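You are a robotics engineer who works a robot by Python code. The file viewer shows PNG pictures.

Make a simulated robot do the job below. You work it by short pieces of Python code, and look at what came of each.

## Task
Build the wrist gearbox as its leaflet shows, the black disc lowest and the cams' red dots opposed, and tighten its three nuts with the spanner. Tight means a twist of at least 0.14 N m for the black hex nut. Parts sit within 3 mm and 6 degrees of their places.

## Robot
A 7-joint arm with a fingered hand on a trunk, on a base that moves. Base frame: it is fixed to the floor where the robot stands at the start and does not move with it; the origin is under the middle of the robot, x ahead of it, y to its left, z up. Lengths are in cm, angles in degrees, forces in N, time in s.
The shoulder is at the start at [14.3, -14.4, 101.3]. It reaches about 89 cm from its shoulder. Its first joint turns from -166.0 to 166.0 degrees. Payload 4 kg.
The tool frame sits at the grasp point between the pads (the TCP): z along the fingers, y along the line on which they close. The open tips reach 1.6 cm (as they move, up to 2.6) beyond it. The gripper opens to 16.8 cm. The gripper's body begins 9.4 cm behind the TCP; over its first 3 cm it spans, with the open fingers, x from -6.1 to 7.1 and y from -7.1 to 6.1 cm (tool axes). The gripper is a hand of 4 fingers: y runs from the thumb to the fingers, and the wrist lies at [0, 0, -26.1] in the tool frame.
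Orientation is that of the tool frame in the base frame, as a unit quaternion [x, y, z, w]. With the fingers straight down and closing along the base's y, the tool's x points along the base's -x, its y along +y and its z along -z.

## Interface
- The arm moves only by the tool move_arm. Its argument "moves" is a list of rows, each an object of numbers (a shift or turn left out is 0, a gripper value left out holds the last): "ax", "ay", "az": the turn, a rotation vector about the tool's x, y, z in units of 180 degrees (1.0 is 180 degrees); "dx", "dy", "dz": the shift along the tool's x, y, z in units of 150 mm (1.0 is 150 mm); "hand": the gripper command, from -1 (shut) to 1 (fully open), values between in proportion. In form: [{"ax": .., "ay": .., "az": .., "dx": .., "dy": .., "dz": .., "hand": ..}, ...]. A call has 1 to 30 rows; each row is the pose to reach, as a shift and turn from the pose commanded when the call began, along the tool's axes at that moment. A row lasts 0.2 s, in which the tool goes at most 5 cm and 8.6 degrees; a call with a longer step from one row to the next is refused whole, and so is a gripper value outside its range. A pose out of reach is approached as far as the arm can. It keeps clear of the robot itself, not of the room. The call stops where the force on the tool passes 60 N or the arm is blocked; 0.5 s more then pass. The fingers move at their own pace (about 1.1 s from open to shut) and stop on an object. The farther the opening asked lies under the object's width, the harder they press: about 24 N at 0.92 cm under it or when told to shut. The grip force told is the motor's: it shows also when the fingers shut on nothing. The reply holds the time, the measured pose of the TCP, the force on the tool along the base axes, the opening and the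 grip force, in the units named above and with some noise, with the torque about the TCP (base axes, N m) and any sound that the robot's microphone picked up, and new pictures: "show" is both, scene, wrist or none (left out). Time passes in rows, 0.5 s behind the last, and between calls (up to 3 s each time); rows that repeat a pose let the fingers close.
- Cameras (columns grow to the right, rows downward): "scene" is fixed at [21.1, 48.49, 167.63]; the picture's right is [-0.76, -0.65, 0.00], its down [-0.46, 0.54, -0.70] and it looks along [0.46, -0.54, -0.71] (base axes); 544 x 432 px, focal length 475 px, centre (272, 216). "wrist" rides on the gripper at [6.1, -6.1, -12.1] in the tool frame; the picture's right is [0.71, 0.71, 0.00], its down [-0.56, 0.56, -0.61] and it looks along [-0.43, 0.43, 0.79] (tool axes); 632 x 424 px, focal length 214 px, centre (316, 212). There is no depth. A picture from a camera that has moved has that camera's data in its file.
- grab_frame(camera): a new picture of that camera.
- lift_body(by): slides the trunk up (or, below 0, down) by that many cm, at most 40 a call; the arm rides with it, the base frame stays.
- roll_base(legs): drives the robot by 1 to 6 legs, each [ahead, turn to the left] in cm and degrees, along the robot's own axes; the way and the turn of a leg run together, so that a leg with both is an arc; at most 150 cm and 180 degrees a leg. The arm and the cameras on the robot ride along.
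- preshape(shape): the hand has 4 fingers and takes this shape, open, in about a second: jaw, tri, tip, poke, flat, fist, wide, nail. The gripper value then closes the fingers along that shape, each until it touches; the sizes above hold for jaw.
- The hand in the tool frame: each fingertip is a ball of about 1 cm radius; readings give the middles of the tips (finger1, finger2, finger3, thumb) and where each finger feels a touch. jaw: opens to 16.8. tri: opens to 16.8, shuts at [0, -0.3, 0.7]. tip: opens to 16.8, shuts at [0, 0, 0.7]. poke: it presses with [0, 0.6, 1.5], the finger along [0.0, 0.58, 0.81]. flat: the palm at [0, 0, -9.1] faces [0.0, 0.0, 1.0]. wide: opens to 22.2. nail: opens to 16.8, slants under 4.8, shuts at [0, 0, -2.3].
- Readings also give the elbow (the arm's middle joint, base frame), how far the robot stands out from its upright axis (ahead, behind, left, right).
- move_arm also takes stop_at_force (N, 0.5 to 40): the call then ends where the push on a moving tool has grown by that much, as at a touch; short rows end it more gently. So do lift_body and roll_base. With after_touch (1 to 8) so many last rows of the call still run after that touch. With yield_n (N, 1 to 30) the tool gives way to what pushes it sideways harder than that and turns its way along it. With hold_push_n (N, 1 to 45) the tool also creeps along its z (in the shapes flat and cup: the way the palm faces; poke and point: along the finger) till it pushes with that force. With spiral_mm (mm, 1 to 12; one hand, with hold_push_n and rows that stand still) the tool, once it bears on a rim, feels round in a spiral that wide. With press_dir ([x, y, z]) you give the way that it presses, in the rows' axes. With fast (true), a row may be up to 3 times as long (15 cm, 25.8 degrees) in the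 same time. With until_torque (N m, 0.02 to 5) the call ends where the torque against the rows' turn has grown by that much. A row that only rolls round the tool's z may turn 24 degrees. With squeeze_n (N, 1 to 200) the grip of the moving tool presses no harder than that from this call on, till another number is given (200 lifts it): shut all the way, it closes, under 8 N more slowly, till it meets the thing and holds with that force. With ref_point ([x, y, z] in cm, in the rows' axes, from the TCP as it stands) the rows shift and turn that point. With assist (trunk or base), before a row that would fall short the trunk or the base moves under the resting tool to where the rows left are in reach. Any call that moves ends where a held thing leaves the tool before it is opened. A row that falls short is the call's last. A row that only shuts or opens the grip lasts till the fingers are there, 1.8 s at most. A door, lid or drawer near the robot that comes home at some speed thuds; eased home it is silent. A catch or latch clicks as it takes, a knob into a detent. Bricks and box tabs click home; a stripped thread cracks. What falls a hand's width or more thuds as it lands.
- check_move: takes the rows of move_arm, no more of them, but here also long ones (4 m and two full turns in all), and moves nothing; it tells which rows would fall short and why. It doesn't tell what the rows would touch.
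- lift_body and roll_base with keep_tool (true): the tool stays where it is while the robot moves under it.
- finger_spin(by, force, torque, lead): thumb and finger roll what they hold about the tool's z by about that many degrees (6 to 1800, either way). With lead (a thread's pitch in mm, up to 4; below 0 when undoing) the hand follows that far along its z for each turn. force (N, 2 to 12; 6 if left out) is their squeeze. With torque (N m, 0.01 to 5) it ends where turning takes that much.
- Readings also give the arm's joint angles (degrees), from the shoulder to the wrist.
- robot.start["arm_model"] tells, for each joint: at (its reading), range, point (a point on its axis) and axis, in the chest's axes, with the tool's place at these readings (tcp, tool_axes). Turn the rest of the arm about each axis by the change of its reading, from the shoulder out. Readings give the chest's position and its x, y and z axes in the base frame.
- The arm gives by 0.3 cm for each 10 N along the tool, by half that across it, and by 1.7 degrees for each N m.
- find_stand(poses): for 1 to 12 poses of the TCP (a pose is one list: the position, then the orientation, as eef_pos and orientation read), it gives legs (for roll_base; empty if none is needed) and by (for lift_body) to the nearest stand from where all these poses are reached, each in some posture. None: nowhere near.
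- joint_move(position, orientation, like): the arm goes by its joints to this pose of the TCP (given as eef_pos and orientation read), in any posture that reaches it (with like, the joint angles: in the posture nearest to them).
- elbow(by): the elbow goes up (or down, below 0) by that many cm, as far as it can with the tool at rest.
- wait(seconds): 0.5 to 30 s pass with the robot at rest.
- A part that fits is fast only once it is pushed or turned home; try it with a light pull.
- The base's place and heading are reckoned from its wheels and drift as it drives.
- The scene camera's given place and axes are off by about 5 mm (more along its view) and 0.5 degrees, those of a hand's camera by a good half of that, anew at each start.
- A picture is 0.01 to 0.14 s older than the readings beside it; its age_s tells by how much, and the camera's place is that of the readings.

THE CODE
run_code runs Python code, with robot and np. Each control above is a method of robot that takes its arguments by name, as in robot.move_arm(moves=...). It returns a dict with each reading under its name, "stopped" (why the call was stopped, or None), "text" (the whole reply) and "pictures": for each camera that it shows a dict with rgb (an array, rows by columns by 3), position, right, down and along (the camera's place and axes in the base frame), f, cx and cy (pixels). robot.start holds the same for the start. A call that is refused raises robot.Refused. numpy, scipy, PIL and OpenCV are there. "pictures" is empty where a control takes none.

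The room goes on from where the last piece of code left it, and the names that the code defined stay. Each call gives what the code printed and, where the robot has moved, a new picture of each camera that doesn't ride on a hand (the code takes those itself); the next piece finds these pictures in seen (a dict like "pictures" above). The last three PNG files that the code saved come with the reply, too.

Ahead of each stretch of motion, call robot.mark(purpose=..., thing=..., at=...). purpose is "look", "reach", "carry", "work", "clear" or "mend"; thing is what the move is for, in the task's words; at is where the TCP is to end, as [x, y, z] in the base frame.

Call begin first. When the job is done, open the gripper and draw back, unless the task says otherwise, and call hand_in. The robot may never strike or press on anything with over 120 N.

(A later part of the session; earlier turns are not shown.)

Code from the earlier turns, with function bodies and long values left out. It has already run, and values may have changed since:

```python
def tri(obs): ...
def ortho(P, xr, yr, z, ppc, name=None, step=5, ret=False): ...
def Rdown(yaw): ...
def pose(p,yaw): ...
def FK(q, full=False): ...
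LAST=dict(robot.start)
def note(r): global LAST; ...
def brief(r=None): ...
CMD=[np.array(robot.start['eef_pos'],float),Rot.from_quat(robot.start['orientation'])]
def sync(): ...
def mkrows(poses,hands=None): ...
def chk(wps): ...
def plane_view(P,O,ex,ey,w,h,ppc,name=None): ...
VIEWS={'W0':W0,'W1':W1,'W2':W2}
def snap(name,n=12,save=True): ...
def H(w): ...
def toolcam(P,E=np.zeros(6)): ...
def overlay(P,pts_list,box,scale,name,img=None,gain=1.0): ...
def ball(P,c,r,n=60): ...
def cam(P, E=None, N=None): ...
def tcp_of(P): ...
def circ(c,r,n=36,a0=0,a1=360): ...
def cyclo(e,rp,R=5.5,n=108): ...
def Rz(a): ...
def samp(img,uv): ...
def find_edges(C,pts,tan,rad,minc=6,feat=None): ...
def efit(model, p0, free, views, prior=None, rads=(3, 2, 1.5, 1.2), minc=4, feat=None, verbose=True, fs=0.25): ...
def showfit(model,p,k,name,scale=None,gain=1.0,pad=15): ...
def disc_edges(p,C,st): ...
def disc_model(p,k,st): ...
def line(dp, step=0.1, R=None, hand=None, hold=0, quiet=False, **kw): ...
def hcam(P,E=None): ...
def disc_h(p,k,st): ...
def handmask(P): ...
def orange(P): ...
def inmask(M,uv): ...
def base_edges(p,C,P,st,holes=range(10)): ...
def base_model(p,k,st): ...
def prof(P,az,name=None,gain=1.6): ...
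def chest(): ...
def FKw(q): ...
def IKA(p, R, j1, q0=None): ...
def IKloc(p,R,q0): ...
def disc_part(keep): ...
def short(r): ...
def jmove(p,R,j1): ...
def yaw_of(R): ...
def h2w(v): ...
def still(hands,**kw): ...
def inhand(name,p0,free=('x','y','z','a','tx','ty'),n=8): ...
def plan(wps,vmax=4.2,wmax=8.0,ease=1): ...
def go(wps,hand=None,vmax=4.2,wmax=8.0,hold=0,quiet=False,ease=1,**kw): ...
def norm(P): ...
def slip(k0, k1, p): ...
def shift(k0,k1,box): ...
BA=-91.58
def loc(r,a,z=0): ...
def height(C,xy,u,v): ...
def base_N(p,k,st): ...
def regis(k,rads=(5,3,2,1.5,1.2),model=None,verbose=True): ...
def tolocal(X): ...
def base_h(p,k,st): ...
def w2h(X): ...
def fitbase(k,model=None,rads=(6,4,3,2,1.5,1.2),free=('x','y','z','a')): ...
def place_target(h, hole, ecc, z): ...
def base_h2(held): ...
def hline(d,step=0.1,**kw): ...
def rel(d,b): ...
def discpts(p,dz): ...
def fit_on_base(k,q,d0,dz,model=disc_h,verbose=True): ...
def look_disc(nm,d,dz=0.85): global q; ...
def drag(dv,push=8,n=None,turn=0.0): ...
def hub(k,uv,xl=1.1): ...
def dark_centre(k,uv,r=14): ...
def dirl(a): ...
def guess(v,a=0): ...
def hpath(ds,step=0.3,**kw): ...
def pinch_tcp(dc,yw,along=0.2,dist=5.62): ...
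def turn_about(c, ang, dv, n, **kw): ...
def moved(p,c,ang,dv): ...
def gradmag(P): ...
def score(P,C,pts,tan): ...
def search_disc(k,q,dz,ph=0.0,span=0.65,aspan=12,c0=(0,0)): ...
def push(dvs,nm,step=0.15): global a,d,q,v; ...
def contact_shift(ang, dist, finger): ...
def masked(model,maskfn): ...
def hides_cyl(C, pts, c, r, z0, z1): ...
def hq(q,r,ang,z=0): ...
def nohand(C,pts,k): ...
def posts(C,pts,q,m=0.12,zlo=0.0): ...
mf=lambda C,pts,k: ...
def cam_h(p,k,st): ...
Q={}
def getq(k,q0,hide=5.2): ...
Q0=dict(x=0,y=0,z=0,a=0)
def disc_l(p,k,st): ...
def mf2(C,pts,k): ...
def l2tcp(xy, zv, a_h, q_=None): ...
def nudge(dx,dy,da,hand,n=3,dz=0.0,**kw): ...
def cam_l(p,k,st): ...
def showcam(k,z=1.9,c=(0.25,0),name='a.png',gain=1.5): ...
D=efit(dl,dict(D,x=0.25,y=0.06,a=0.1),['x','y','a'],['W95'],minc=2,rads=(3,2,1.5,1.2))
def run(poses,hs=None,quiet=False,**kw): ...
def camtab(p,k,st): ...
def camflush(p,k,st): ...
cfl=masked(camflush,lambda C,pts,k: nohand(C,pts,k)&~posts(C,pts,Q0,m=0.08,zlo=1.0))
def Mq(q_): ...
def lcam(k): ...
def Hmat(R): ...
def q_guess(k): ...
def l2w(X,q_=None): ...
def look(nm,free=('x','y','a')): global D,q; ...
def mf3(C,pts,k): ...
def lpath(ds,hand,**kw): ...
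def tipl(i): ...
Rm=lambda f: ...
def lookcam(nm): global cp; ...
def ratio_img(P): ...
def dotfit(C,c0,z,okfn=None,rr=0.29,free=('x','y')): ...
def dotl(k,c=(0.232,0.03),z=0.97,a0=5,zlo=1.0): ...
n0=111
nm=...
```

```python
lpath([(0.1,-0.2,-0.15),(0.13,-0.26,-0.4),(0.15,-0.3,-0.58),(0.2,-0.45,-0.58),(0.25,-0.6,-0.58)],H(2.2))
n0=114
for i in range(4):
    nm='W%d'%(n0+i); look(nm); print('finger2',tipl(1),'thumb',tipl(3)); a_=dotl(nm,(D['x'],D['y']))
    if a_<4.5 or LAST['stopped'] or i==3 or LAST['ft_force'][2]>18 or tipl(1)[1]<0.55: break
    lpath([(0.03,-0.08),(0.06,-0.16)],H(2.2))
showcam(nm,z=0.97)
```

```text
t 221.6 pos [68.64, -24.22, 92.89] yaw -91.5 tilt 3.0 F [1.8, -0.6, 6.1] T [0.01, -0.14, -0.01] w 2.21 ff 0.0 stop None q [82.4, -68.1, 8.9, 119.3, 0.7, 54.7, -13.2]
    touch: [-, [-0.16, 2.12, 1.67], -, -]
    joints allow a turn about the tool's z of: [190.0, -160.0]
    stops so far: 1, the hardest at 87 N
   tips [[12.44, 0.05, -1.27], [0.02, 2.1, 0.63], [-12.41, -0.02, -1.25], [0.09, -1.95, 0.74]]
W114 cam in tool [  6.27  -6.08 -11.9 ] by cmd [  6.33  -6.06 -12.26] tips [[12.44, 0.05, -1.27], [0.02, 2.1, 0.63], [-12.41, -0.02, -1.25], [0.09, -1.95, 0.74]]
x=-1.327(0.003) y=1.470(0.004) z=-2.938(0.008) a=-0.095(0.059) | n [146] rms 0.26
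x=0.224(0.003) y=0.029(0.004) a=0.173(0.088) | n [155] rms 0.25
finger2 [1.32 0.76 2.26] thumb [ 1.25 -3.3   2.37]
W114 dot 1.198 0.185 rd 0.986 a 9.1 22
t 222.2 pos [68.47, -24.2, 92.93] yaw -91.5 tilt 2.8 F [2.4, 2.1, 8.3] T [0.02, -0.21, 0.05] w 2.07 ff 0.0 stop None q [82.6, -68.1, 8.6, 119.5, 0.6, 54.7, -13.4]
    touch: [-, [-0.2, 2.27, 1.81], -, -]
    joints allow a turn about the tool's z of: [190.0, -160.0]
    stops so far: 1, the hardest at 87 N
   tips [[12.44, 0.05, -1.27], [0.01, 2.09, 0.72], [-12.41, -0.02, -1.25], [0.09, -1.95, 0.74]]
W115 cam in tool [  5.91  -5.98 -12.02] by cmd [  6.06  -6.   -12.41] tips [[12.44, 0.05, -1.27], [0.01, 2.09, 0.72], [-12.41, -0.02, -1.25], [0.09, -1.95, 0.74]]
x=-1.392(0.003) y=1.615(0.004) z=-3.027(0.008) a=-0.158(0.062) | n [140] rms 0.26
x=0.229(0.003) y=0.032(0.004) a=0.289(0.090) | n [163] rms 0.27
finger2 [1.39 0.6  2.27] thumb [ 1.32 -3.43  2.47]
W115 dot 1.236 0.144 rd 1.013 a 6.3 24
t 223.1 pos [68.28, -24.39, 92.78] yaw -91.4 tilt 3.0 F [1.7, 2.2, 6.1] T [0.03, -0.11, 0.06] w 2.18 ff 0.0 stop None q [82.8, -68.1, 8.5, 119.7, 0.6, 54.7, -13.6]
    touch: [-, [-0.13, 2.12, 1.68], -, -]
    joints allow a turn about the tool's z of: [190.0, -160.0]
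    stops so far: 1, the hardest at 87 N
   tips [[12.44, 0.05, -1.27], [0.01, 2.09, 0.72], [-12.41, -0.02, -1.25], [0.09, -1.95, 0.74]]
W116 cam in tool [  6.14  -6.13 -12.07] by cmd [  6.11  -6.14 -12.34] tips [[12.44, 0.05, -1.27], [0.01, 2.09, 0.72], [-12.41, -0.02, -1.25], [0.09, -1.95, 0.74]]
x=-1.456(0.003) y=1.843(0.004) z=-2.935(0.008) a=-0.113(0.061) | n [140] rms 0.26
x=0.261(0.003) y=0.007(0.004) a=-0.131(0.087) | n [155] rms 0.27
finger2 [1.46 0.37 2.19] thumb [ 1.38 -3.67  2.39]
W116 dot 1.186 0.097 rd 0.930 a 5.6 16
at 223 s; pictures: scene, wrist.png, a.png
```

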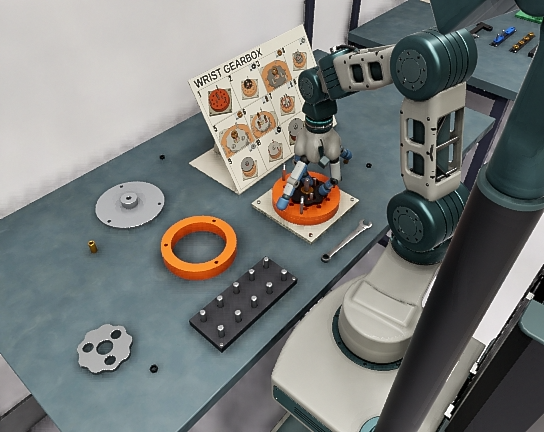

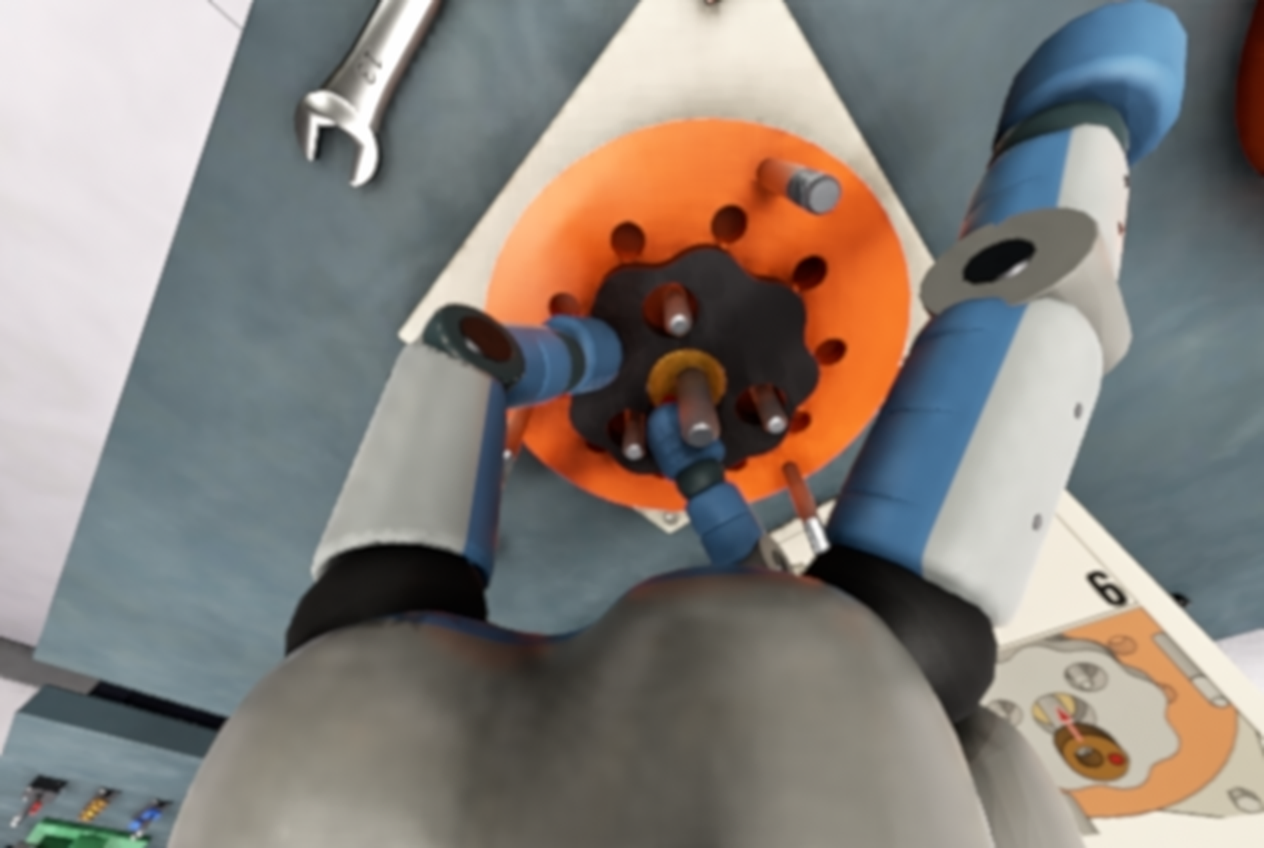

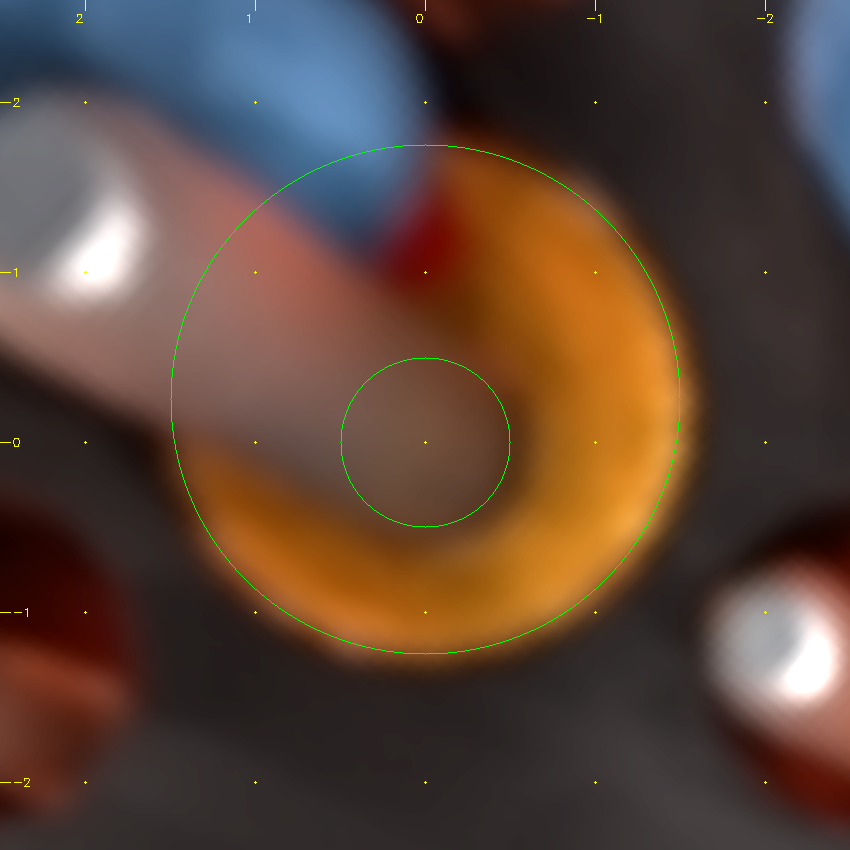

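```python
c0=np.array([1.46,0.37]); pts=[np.array([1.5*np.cos(t),1.5*np.sin(t)])-c0 for t in np.radians(np.linspace(10,-38,13))]
lpath([tuple(p) for p in pts],H(2.2),stop_at_force=12)
lpath([(0,0,0.5),(0.1,0.5,1.0),(0.1,1.3,1.3),(0.0,2.0,1.4)],[H(2.2),H(2.2),H(3.5),H(4.5)])
look('W117'); print('finger2',tipl(1),'thumb',tipl(3)); a_=dotl('W117',(D['x'],D['y'])); showcam('W117',z=0.97)
p_=efit(cfl,dict(x=0.235,y=0.0,z=0.97,r=1.53,a=a_,rd=0.97,rr=0.29),['x','y','r','a','rd'],['W117'],minc=3,rads=(2,1.5,1.2))
```

```text
t 226.1 pos [67.11, -24.26, 92.88] yaw -91.6 tilt 3.2 F [2.9, -1.4, 5.5] T [-0.04, -0.12, -0.06] w 2.23 ff 0.1 stop None q [83.7, -69.0, 6.7, 122.1, 0.9, 54.2, -13.5]
    touch: [-, [-0.04, 2.14, 1.47], -, -]
    joints allow a turn about the tool's z of: [190.0, -160.0]
    stops so far: 1, the hardest at 87 N
   tips [[12.44, 0.05, -1.27], [0.0, 1.97, 0.6], [-12.41, -0.02, -1.25], [0.09, -1.95, 0.74]]
t 227.3 pos [68.94, -24.24, 94.12] yaw -91.7 tilt 3.6 F [0.1, 0.6, 0.1] T [-0.01, 0.0, 0.03] w 4.44 ff 0.0 stop None q [81.1, -66.9, 7.9, 117.8, 1.0, 57.8, -13.2]
    joints allow a turn about the tool's z of: [190.0, -160.0]
    stops so far: 1, the hardest at 87 N
   tips [[12.44, 0.05, -1.27], [-0.03, 3.18, 0.76], [-12.41, -0.02, -1.25], [0.02, -3.07, 0.71]]
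W117 cam in tool [  6.21  -6.04 -11.89] by cmd [  6.15  -5.95 -12.13] tips [[12.44, 0.05, -1.27], [-0.03, 3.18, 0.76], [-12.41, -0.02, -1.25], [0.02, -3.07, 0.71]]
x=-1.267(0.003) y=1.320(0.004) z=-4.132(0.008) a=0.041(0.054) | n [163] rms 0.26
x=0.293(0.004) y=-0.010(0.004) a=-0.500(0.088) | n [165] rms 0.28
finger2 [1.31 2.04 3.26] thumb [ 1.26 -4.2   3.65]
W117 dot 1.232 0.118 rd 0.948 a 7.8 23
x=0.256(0.006) y=-0.007(0.007) r=1.525(0.005) a=6.816(0.744) rd=0.985(0.013) | n [61] rms 0.19
at 227 s; pictures: scene, wrist.png, a.png
```

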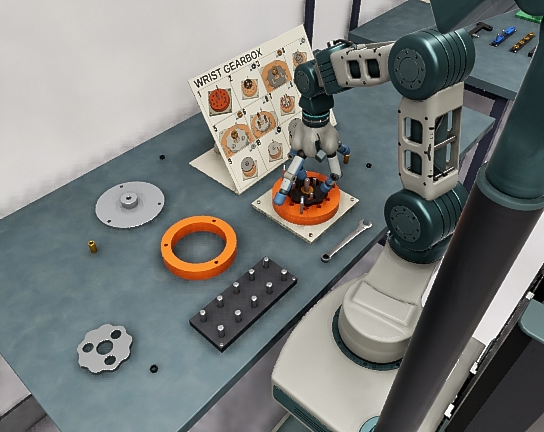

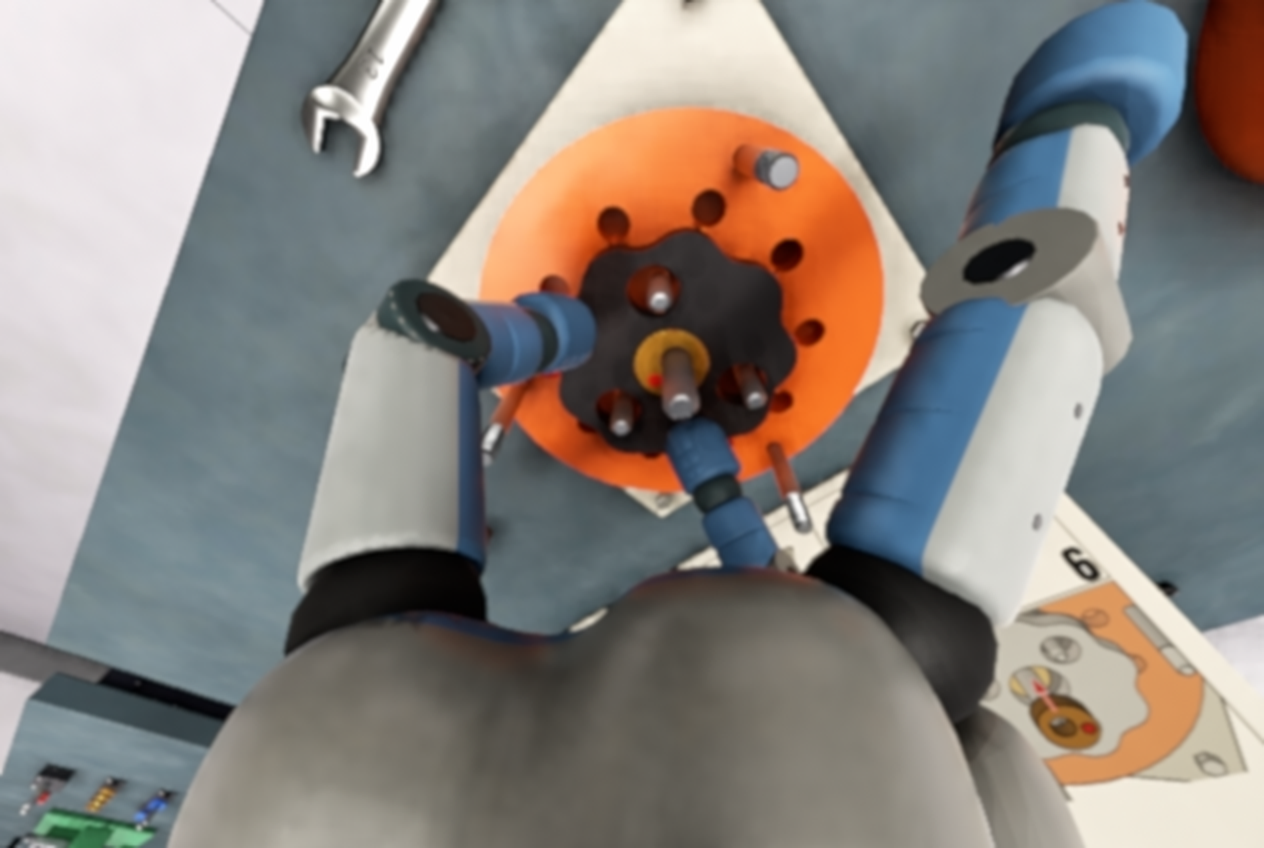

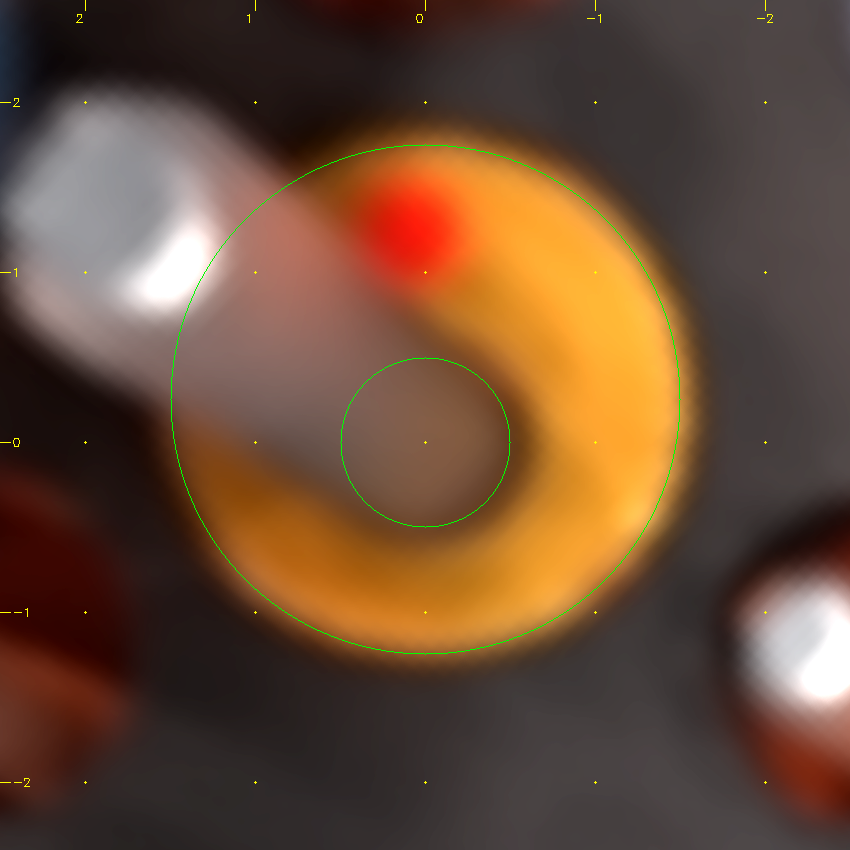

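```python
ang=40.0; a_h=270-ang; yw=BA-a_h+360; R1=Rdown(yw); print(yw)
th=np.array([0,-5.2,-0.68])
T=l2w([1.5*np.cos(np.radians(ang)),1.5*np.sin(np.radians(ang)),2.2+1.2])-Hmat(R1)@th; print(T,CMD[0])
robot.mark(purpose='mend',thing='first cam',at=list(map(float,T-[0,0,1.2])))
p0=CMD[0].copy(); R0=CMD[1]; y0=yaw_of(R0); top=97.4
poses=[(p0+[0,0,1.6],Rdown(y0)),(np.array([p0[0],p0[1],top]),Rdown(y0))]
n=7
for i in range(1,n+1):
    f=i/n; pp=p0+(T-p0)*f; pp[2]=top
    poses.append((np.array([p0[0],p0[1],top]),Rdown(y0+(yw-y0)*f)))
r=run(poses,[H(4.5)]*2+[H(8.5)]*n,squeeze_n=200,quiet=True)
go([(np.array([T[0],T[1],top]),R1),(T,R1)],hand=H(8.5),vmax=1.6,stop_at_force=5)
look('W118'); print('finger2',tipl(1),'thumb',tipl(3)); a_=dotl('W118',(D['x'],D['y'])); showcam('W118',z=0.97)
p_=efit(cfl,dict(x=0.255,y=0.0,z=0.97,r=1.53,a=a_,rd=0.97,rr=0.29),['x','y','r','a','rd'],['W118'],minc=3,rads=(2,1.5,1.2))
```

```text
38.420000000000016
[ 67.78 -19.99  93.8 ] [ 68.94 -24.14  93.91]
t 232.8 pos [67.59, -19.98, 93.97] yaw 38.4 tilt 0.6 F [0.3, -0.5, 0.1] T [-0.01, -0.02, -0.07] w 8.49 ff 0.0 stop None q [83.8, -76.8, 3.0, 124.2, 0.0, 53.5, -135.2]
    joints allow a turn about the tool's z of: [310.0, -30.0]
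    stops so far: 1, the hardest at 87 N
W118 cam in tool [  5.95  -6.1  -12.  ] by cmd [  5.99  -6.06 -12.17] tips [[12.44, 0.05, -1.27], [0.04, 5.24, 0.75], [-12.41, -0.02, -1.25], [0.04, -5.17, 0.66]]
x=-0.033(0.003) y=-3.583(0.003) z=-4.064(0.007) a=-129.828(0.052) | n [148] rms 0.28
x=0.299(0.004) y=-0.050(0.004) a=-0.875(0.079) | n [140] rms 0.31
finger2 [-6.77 -5.66  3.31] thumb [1.22 1.01 3.4 ]
W118 dot 1.185 0.043 rd 0.891 a 6.0 28
x=0.237(0.007) y=-0.065(0.011) r=1.498(0.008) a=5.741(0.821) rd=0.957(0.010) | n [45] rms 0.14
at 233 s; pictures: scene, wrist.png, a.png
```

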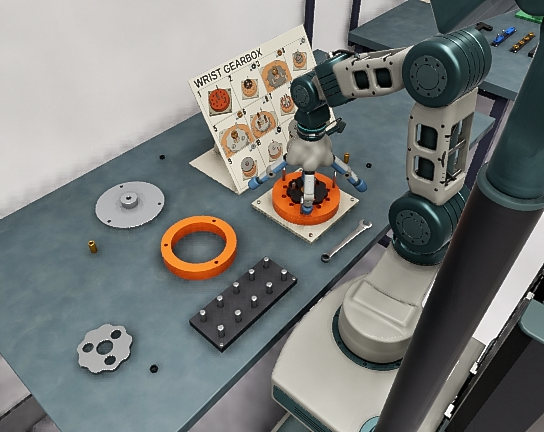

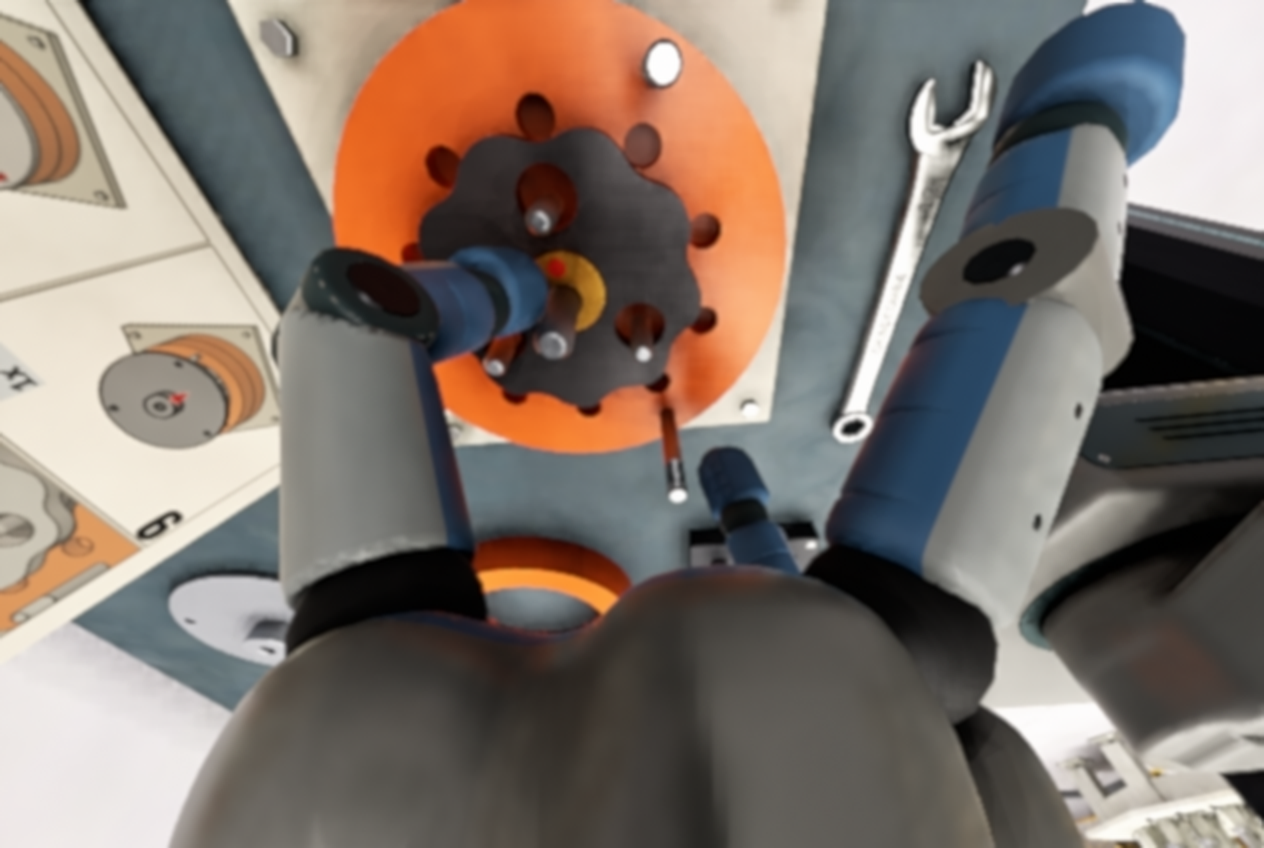

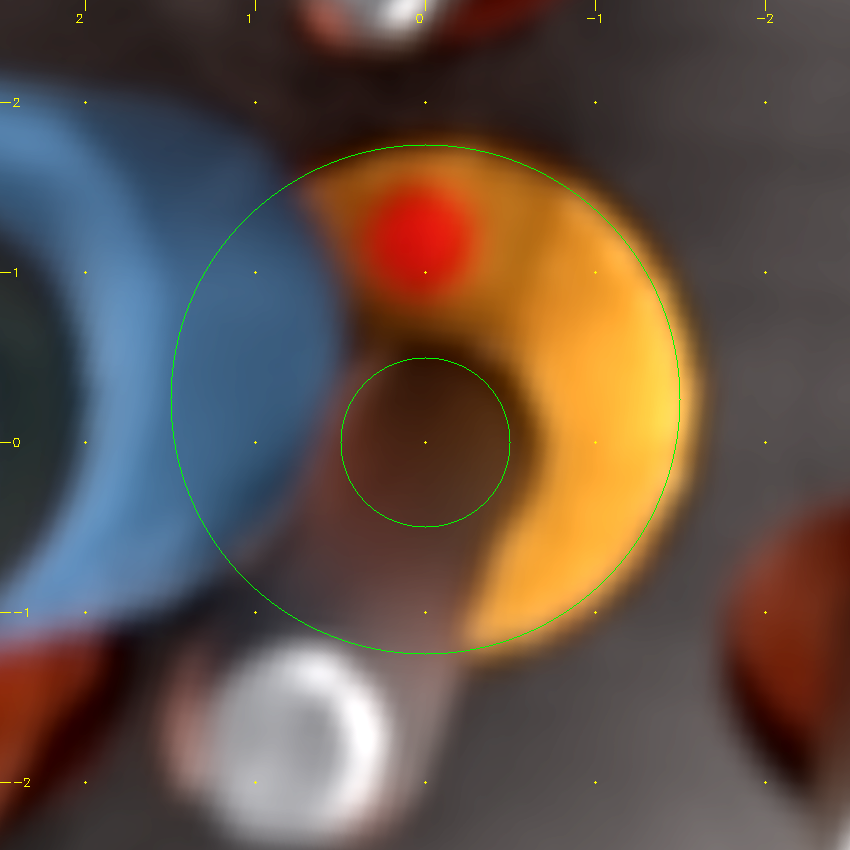

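```python
rad=np.array([np.cos(np.radians(40)),np.sin(np.radians(40))]); tg=np.array([rad[1],-rad[0]])
def getq(k,q0,hide=5.2,free=('x','y','z','a')):
    held=dict(x=q0['x'],y=q0['y'],z=q0['z']+0.9)
    Q[k]=efit(base_h2(held),dict(q0),['x','y','z','a'],[k],rads=(6,4,3,2,1.5,1.2),verbose=len(free)==4)
    if len(free)>4: Q[k]=efit(base_h2(held),Q[k],list(free),[k],rads=(1.5,1.2))
    return Q[k]
lpath([(*(-0.1*rad),-0.5),(*(-0.2*rad),-0.9),(*(-0.22*rad),-1.15)],H(8.5))
r=still([H(8.5)]*4,hold_push_n=5); sync()
look('W119'); print('thumb',tipl(3)); a_=dotl('W119',(D['x'],D['y']))
lpath([tuple(tg*s) for s in (0.07,0.14,0.21,0.28)],H(8.5),hold_push_n=5)
look('W120'); print('thumb',tipl(3)); a_=dotl('W120',(D['x'],D['y'])); showcam('W120',z=0.97)
```

```text
t 233.7 pos [67.61, -19.75, 92.82] yaw 38.4 tilt 0.6 F [0.2, -0.9, -0.1] T [-0.06, -0.05, 0.03] w 8.55 ff 0.1 stop None q [89.2, -82.9, 7.1, 121.7, 0.0, 51.8, -134.5]
    touch: [-, -, -, [-0.07, -4.66, 1.02]]
    joints allow a turn about the tool's z of: [310.0, -30.0]
    stops so far: 1, the hardest at 87 N
   tips [[12.44, 0.05, -1.27], [0.04, 5.24, 0.75], [-12.41, -0.02, -1.25], [-0.01, -5.3, 0.7]]
t 234.9 pos [67.59, -19.85, 92.72] yaw 38.3 tilt 0.3 F [0.6, -1.1, 4.6] T [-0.2, -0.16, -0.01] w 8.53 ff 0.0 stop None q [89.2, -83.3, 6.9, 122.1, 0.6, 51.1, -134.4]
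    mean force: [0.28, -0.7, 3.83]
    touch: [-, -, -, [-0.09, -5.38, 1.62]]
    joints allow a turn about the tool's z of: [310.0, -30.0]
    stops so far: 1, the hardest at 87 N
W119 cam in tool [  5.89  -6.17 -12.21] by cmd [  5.89  -6.17 -12.21] tips [[12.44, 0.05, -1.27], [0.04, 5.24, 0.75], [-12.41, -0.02, -1.25], [0.04, -5.18, 0.7]]
x=-0.069(0.003) y=-3.652(0.003) z=-2.905(0.006) a=-129.825(0.051) | n [133] rms 0.26
x=0.314(0.004) y=-0.030(0.003) a=-0.889(0.077) | n [142] rms 0.34
thumb [1.16 1.   2.21]
W119 dot 1.206 0.057 rd 0.897 a 5.5 31
t 236.1 pos [67.65, -19.91, 92.56] yaw 38.5 tilt 0.3 F [2.0, 0.5, 5.3] T [-0.15, -0.16, 0.13] w 8.49 ff 0.2 stop None q [89.4, -83.3, 6.7, 122.4, 0.5, 50.9, -134.9]
    touch: [-, -, -, [-0.08, -5.35, 1.46]]
    joints allow a turn about the tool's z of: [310.0, -30.0]
    stops so far: 1, the hardest at 87 N
   tips [[12.44, 0.05, -1.27], [0.04, 5.24, 0.75], [-12.41, -0.02, -1.25], [-0.01, -5.23, 0.61]]
W120 cam in tool [  6.2   -6.02 -12.02] by cmd [  6.2   -6.02 -12.02] tips [[12.44, 0.05, -1.27], [0.04, 5.24, 0.75], [-12.41, -0.02, -1.25], [-0.01, -5.23, 0.61]]
x=0.064(0.003) y=-3.636(0.003) z=-2.883(0.006) a=-130.083(0.057) | n [128] rms 0.27
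x=0.308(0.004) y=-0.023(0.003) a=-0.912(0.079) | n [136] rms 0.32
thumb [1.25 0.99 2.27]
W120 dot 1.212 0.063 rd 0.908 a 5.4 21
at 236 s; pictures: scene, wrist.png, a.png
```

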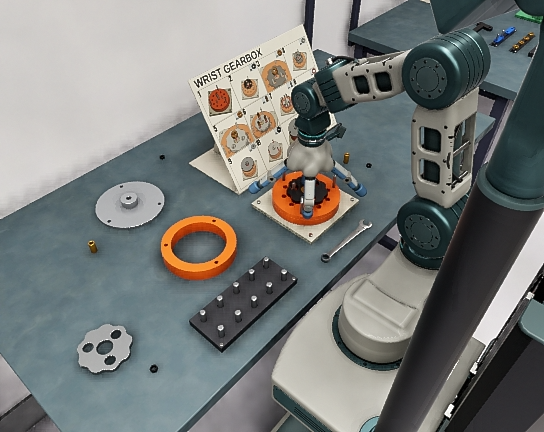

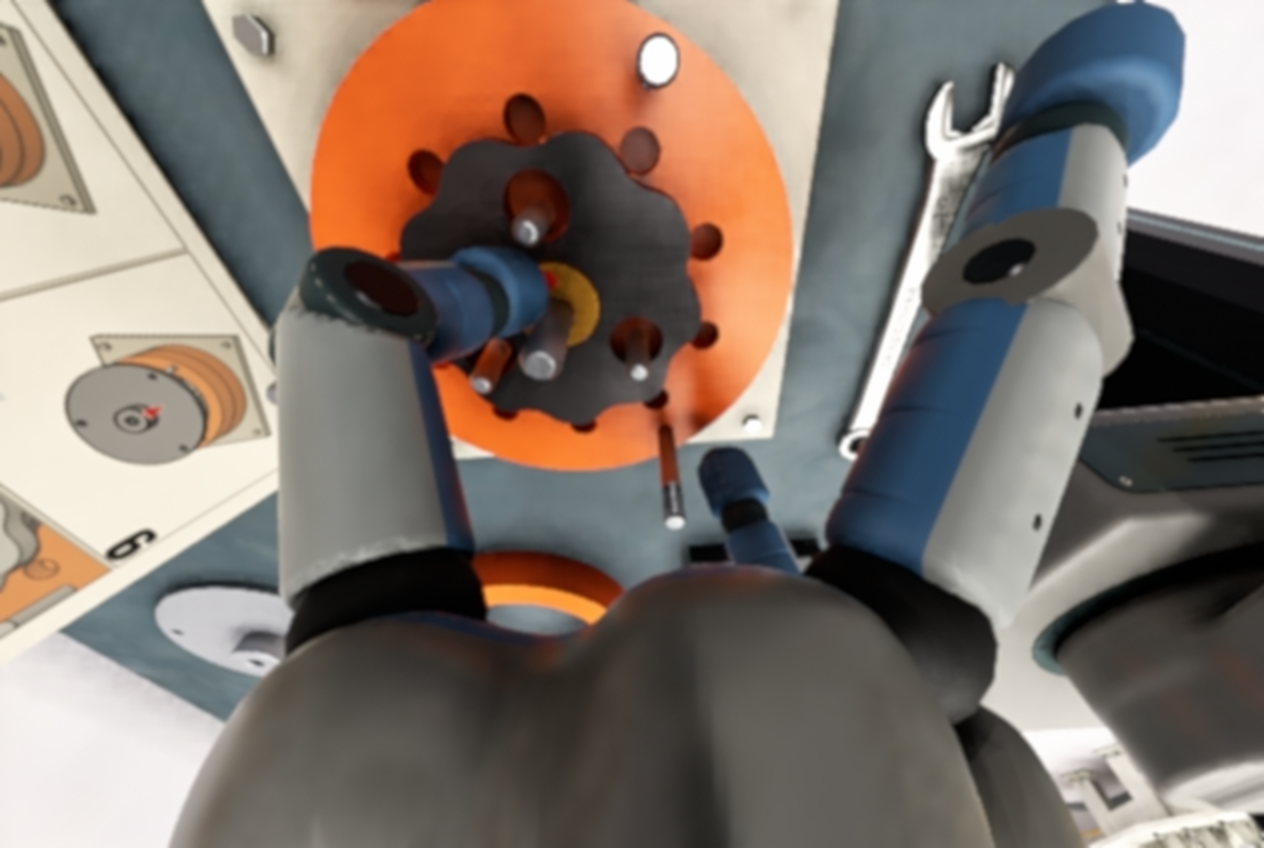

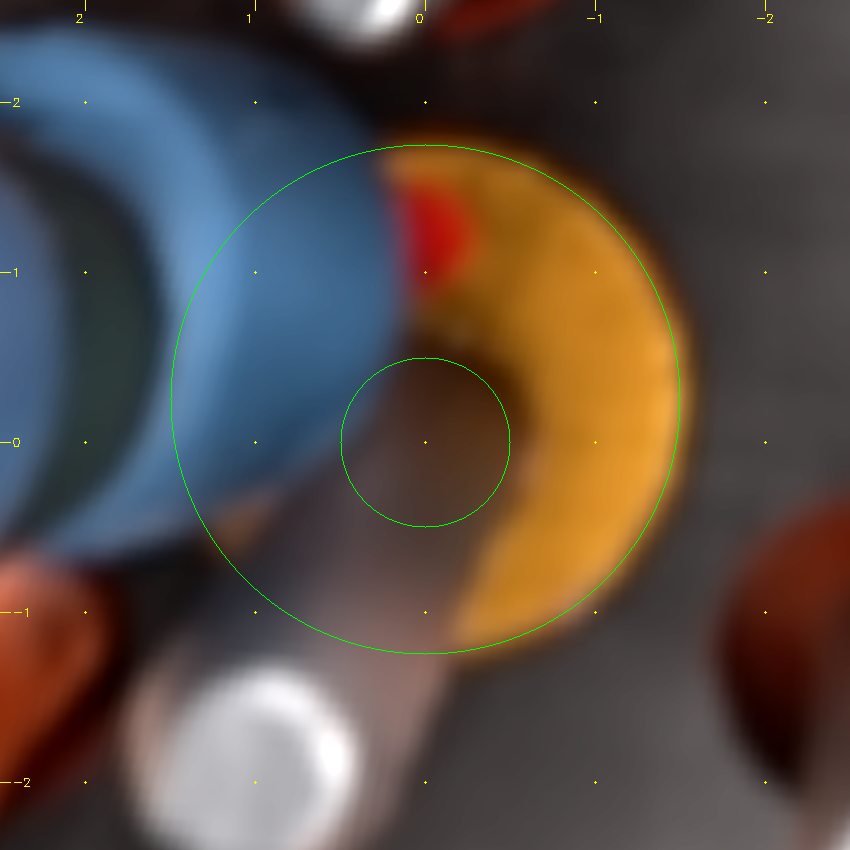

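```python
lpath([tuple(tg*s-0.4*s*rad) for s in (0.07,0.14,0.21,0.28)],H(8.5),hold_push_n=5)
look('W121'); print('thumb',tipl(3)); a_=dotl('W121',(D['x'],D['y'])); showcam('W121',z=0.97)
```

```text
t 237.3 pos [67.21, -20.02, 92.66] yaw 38.5 tilt 0.3 F [1.8, 0.9, 5.4] T [-0.26, -0.2, 0.06] w 8.51 ff 0.0 stop None q [89.8, -83.3, 6.4, 122.7, 0.4, 50.8, -135.3]
    touch: [-, -, -, [-0.15, -5.4, 1.53]]
    joints allow a turn about the tool's z of: [310.0, -30.0]
    stops so far: 1, the hardest at 87 N
   tips [[12.44, 0.05, -1.27], [0.04, 5.24, 0.75], [-12.41, -0.02, -1.25], [-0.03, -5.29, 0.74]]
W121 cam in tool [  5.99  -6.16 -12.11] by cmd [  5.99  -6.16 -12.11] tips [[12.44, 0.05, -1.27], [0.04, 5.24, 0.75], [-12.41, -0.02, -1.25], [-0.03, -5.29, 0.74]]
x=0.338(0.003) y=-3.660(0.003) z=-2.875(0.006) a=-130.231(0.053) | n [141] rms 0.27
x=0.314(0.004) y=-0.018(0.003) a=-0.758(0.079) | n [142] rms 0.32
thumb [1.44 0.82 2.14]
W121 dot 1.373 0.014 rd 1.059 a 1.8 11
at 237 s; pictures: scene, wrist.png, a.png
```

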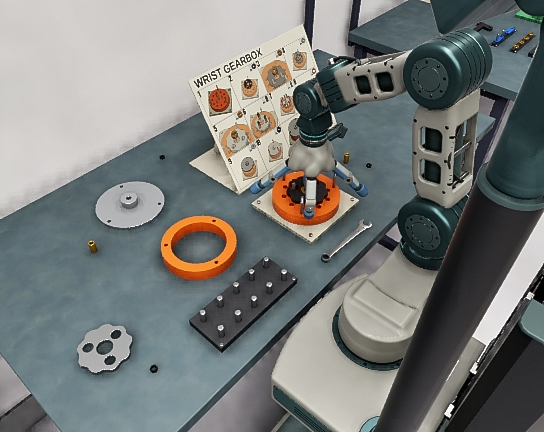

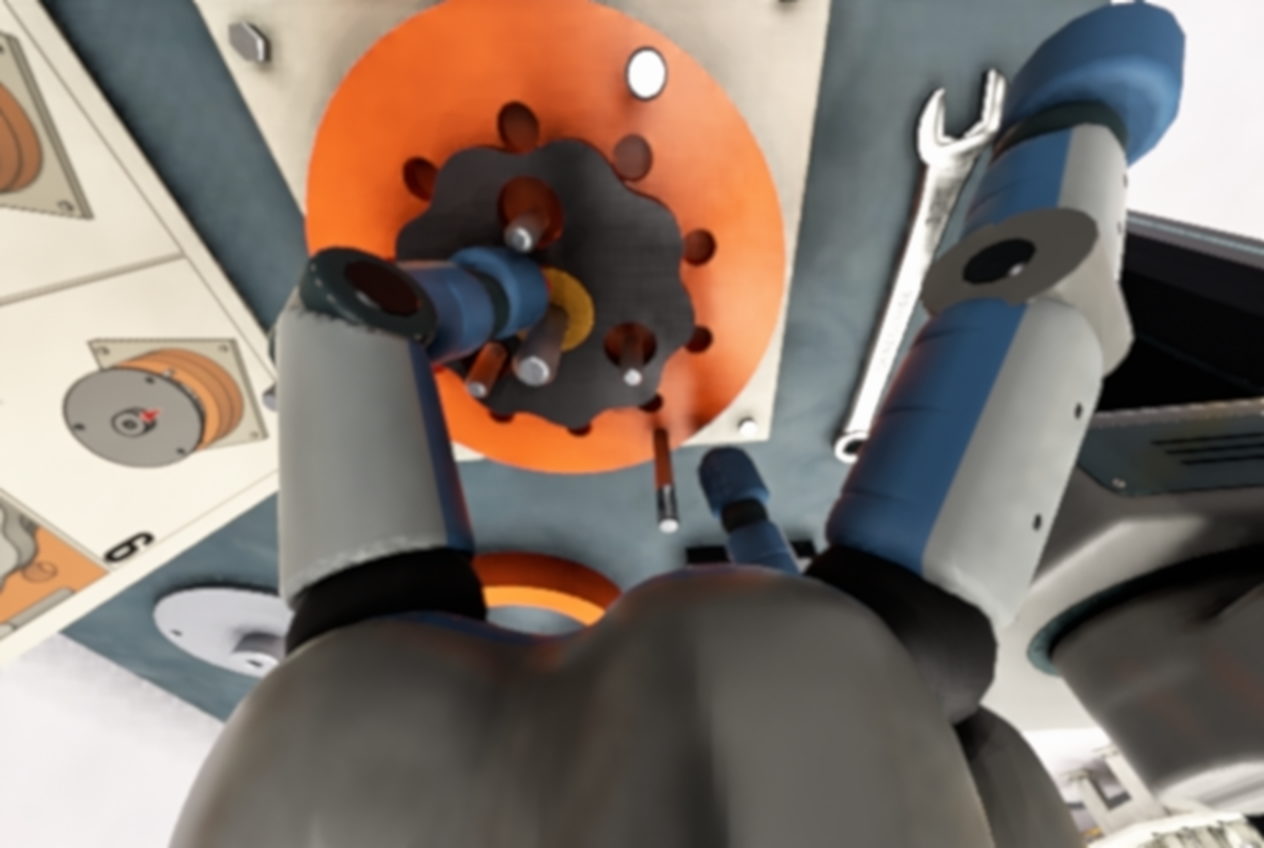

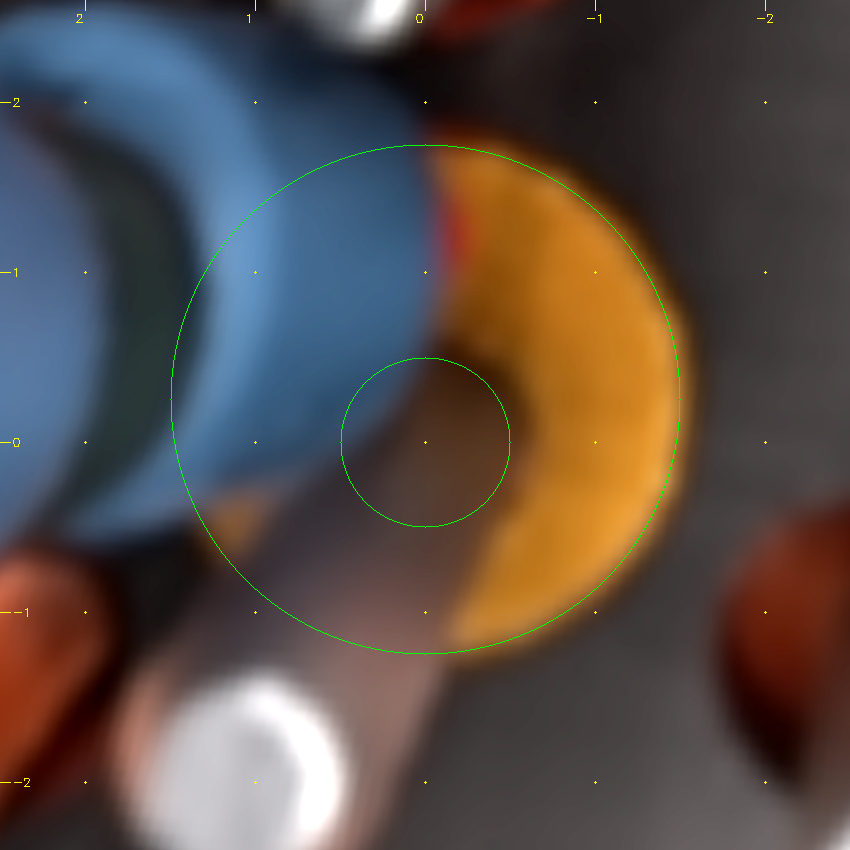

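```python
t0=tipl(3)[:2]+0.12*tg   # where the thumb will stand unloaded
rad=np.array([np.cos(np.radians(44)),np.sin(np.radians(44))]); tg=np.array([rad[1],-rad[0]])
d1=1.55*rad-t0; d2=0.75*rad-t0
lpath([(0,0,0.4),(*d1,0.45),(*(0.5*d1+0.5*d2),0.45),(*d2,0.45),(*d2,0.15)],H(8.5))
r=still([H(8.5)]*4,hold_push_n=4); sync(); print(r['fingertips'])
look('W122'); print('thumb',tipl(3)); a_=dotl('W122',(D['x'],D['y'])); showcam('W122',z=0.97)
```

```text
t 238.8 pos [67.19, -19.36, 92.64] yaw 38.1 tilt 0.3 F [4.8, -7.3, 3.2] T [-0.18, -0.16, -0.06] w 8.97 ff 0.1 stop None q [89.1, -84.0, 5.6, 123.5, 0.5, 50.9, -133.4]
    touch: [-, -, -, [-0.11, -4.94, 0.68]]
    joints allow a turn about the tool's z of: [310.0, -30.0]
    stops so far: 1, the hardest at 87 N
   tips [[12.44, 0.05, -1.27], [0.04, 5.24, 0.75], [-12.41, -0.02, -1.25], [0.0, -5.61, 0.69]]
t 240.1 pos [67.39, -19.64, 92.77] yaw 37.8 tilt 0.6 F [7.9, -12.6, 4.4] T [-0.25, -0.13, -0.05] w 8.66 ff 0.1 stop None q [89.2, -84.0, 5.6, 123.5, 0.8, 50.6, -133.5]
    mean force: [6.89, -10.28, 3.85]
    touch: [-, -, -, [-0.12, -4.74, 0.68]]
    joints allow a turn about the tool's z of: [310.0, -30.0]
    stops so far: 1, the hardest at 87 N
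[[12.44, 0.05, -1.27], [0.04, 5.24, 0.75], [-12.41, -0.02, -1.25], [0.02, -5.43, 0.74]]
W122 cam in tool [  6.15  -5.99 -11.9 ] by cmd [  6.15  -5.99 -11.9 ] tips [[12.44, 0.05, -1.27], [0.04, 5.24, 0.75], [-12.41, -0.02, -1.25], [0.02, -5.43, 0.74]]
x=0.068(0.003) y=-4.003(0.003) z=-2.941(0.006) a=-129.534(0.052) | n [137] rms 0.28
x=0.333(0.003) y=-0.011(0.003) a=-0.652(0.077) | n [142] rms 0.33
thumb [1.16 0.84 2.2 ]
W122 dot 1.217 0.065 rd 0.887 a 4.9 20
at 240 s; pictures: scene, wrist.png, a.png
```

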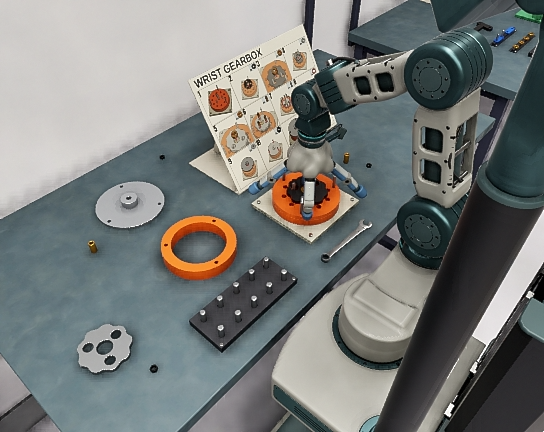

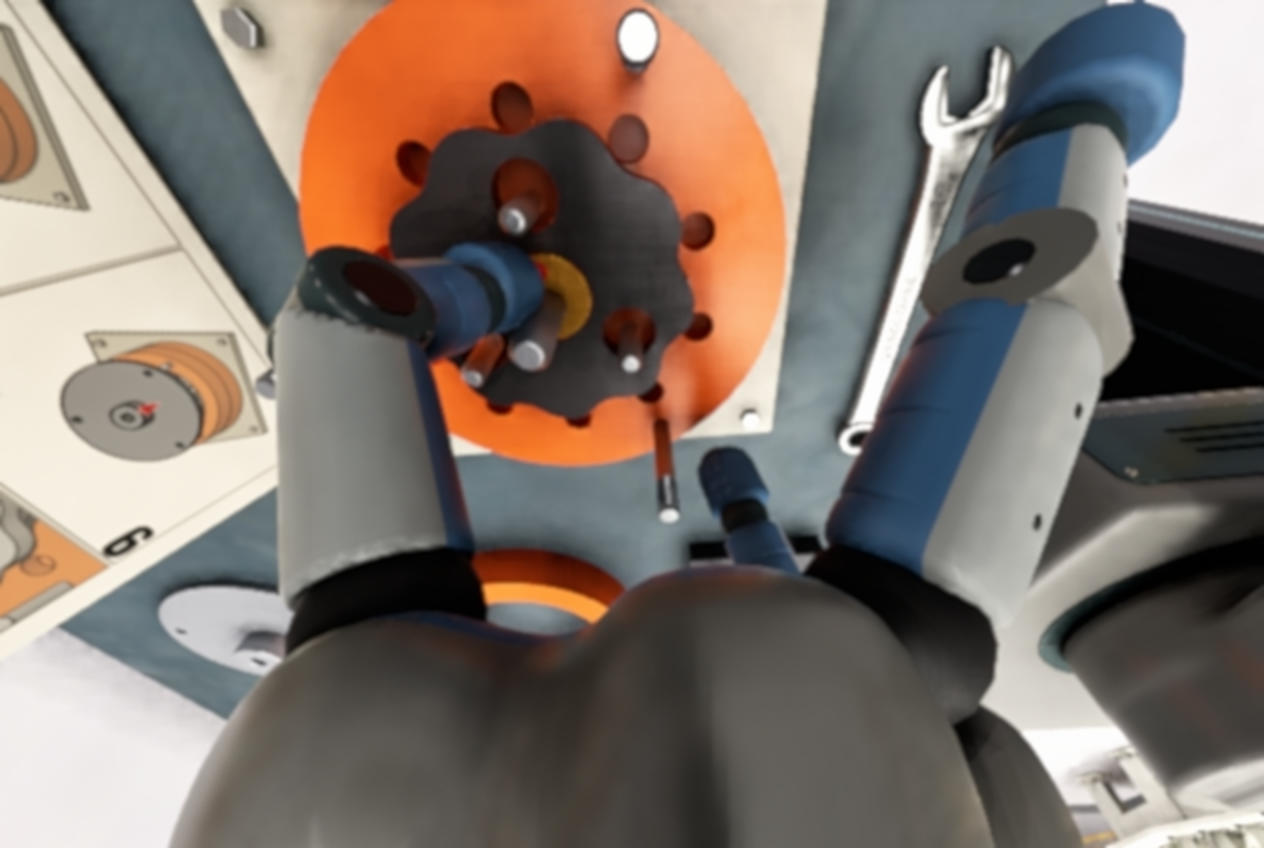

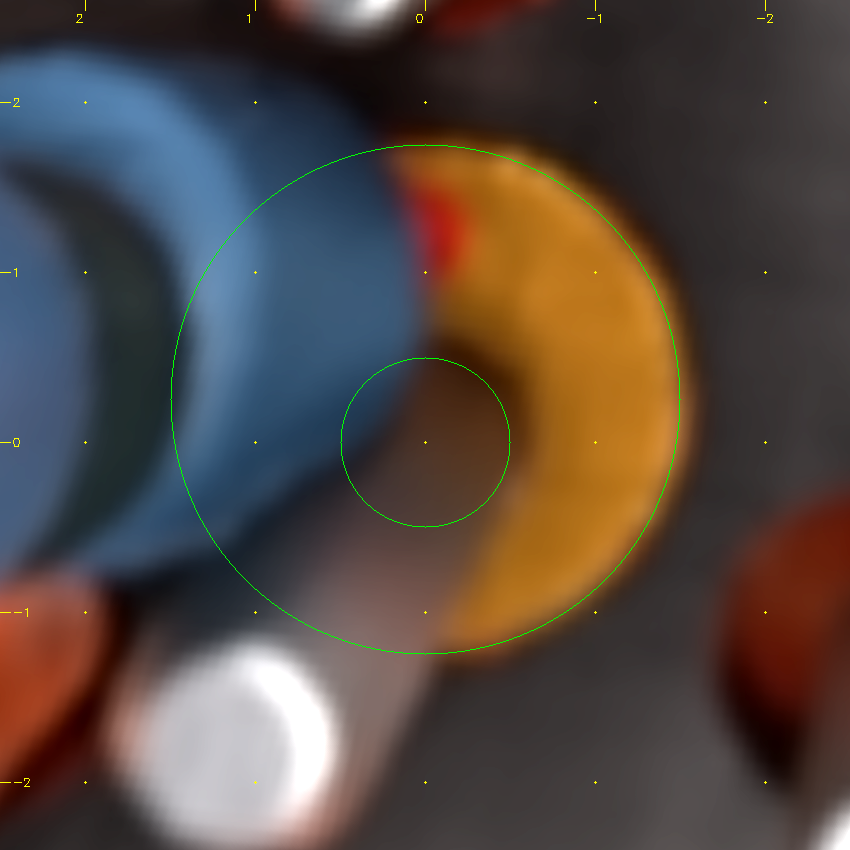

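```python
rad=np.array([np.cos(np.radians(35)),np.sin(np.radians(35))]); tg=np.array([rad[1],-rad[0]])
lpath([tuple(0.2*rad),tuple(0.38*rad)]+[tuple(0.38*rad+tg*s) for s in (0.08,0.16,0.24,0.32)],H(8.5),hold_push_n=6)
look('W123'); print('thumb',tipl(3)); a_=dotl('W123',(D['x'],D['y'])); showcam('W123',z=0.97)
```

```text
t 241.5 pos [67.44, -19.92, 92.63] yaw 38.3 tilt 0.7 F [9.3, -9.2, 6.7] T [-0.29, -0.28, 0.07] w 8.4 ff 0.0 stop None q [89.3, -83.6, 5.9, 123.4, 0.8, 50.1, -134.4]
    touch: [-, -, -, [-0.03, -4.65, 0.89]]
    joints allow a turn about the tool's z of: [310.0, -30.0]
    stops so far: 1, the hardest at 87 N
   tips [[12.44, 0.05, -1.27], [0.04, 5.24, 0.75], [-12.41, -0.02, -1.25], [-0.05, -5.19, 0.58]]
W123 cam in tool [  6.04  -6.11 -12.01] by cmd [  6.04  -6.11 -12.01] tips [[12.44, 0.05, -1.27], [0.04, 5.24, 0.75], [-12.41, -0.02, -1.25], [-0.05, -5.19, 0.58]]
x=0.097(0.003) y=-3.650(0.003) z=-2.860(0.006) a=-130.046(0.050) | n [127] rms 0.25
x=0.317(0.004) y=0.008(0.003) a=-0.600(0.085) | n [141] rms 0.33
thumb [1.21 0.95 2.28]
W123 dot 1.209 0.07 rd 0.895 a 3.9 19
at 242 s; pictures: scene, wrist.png, a.png
```

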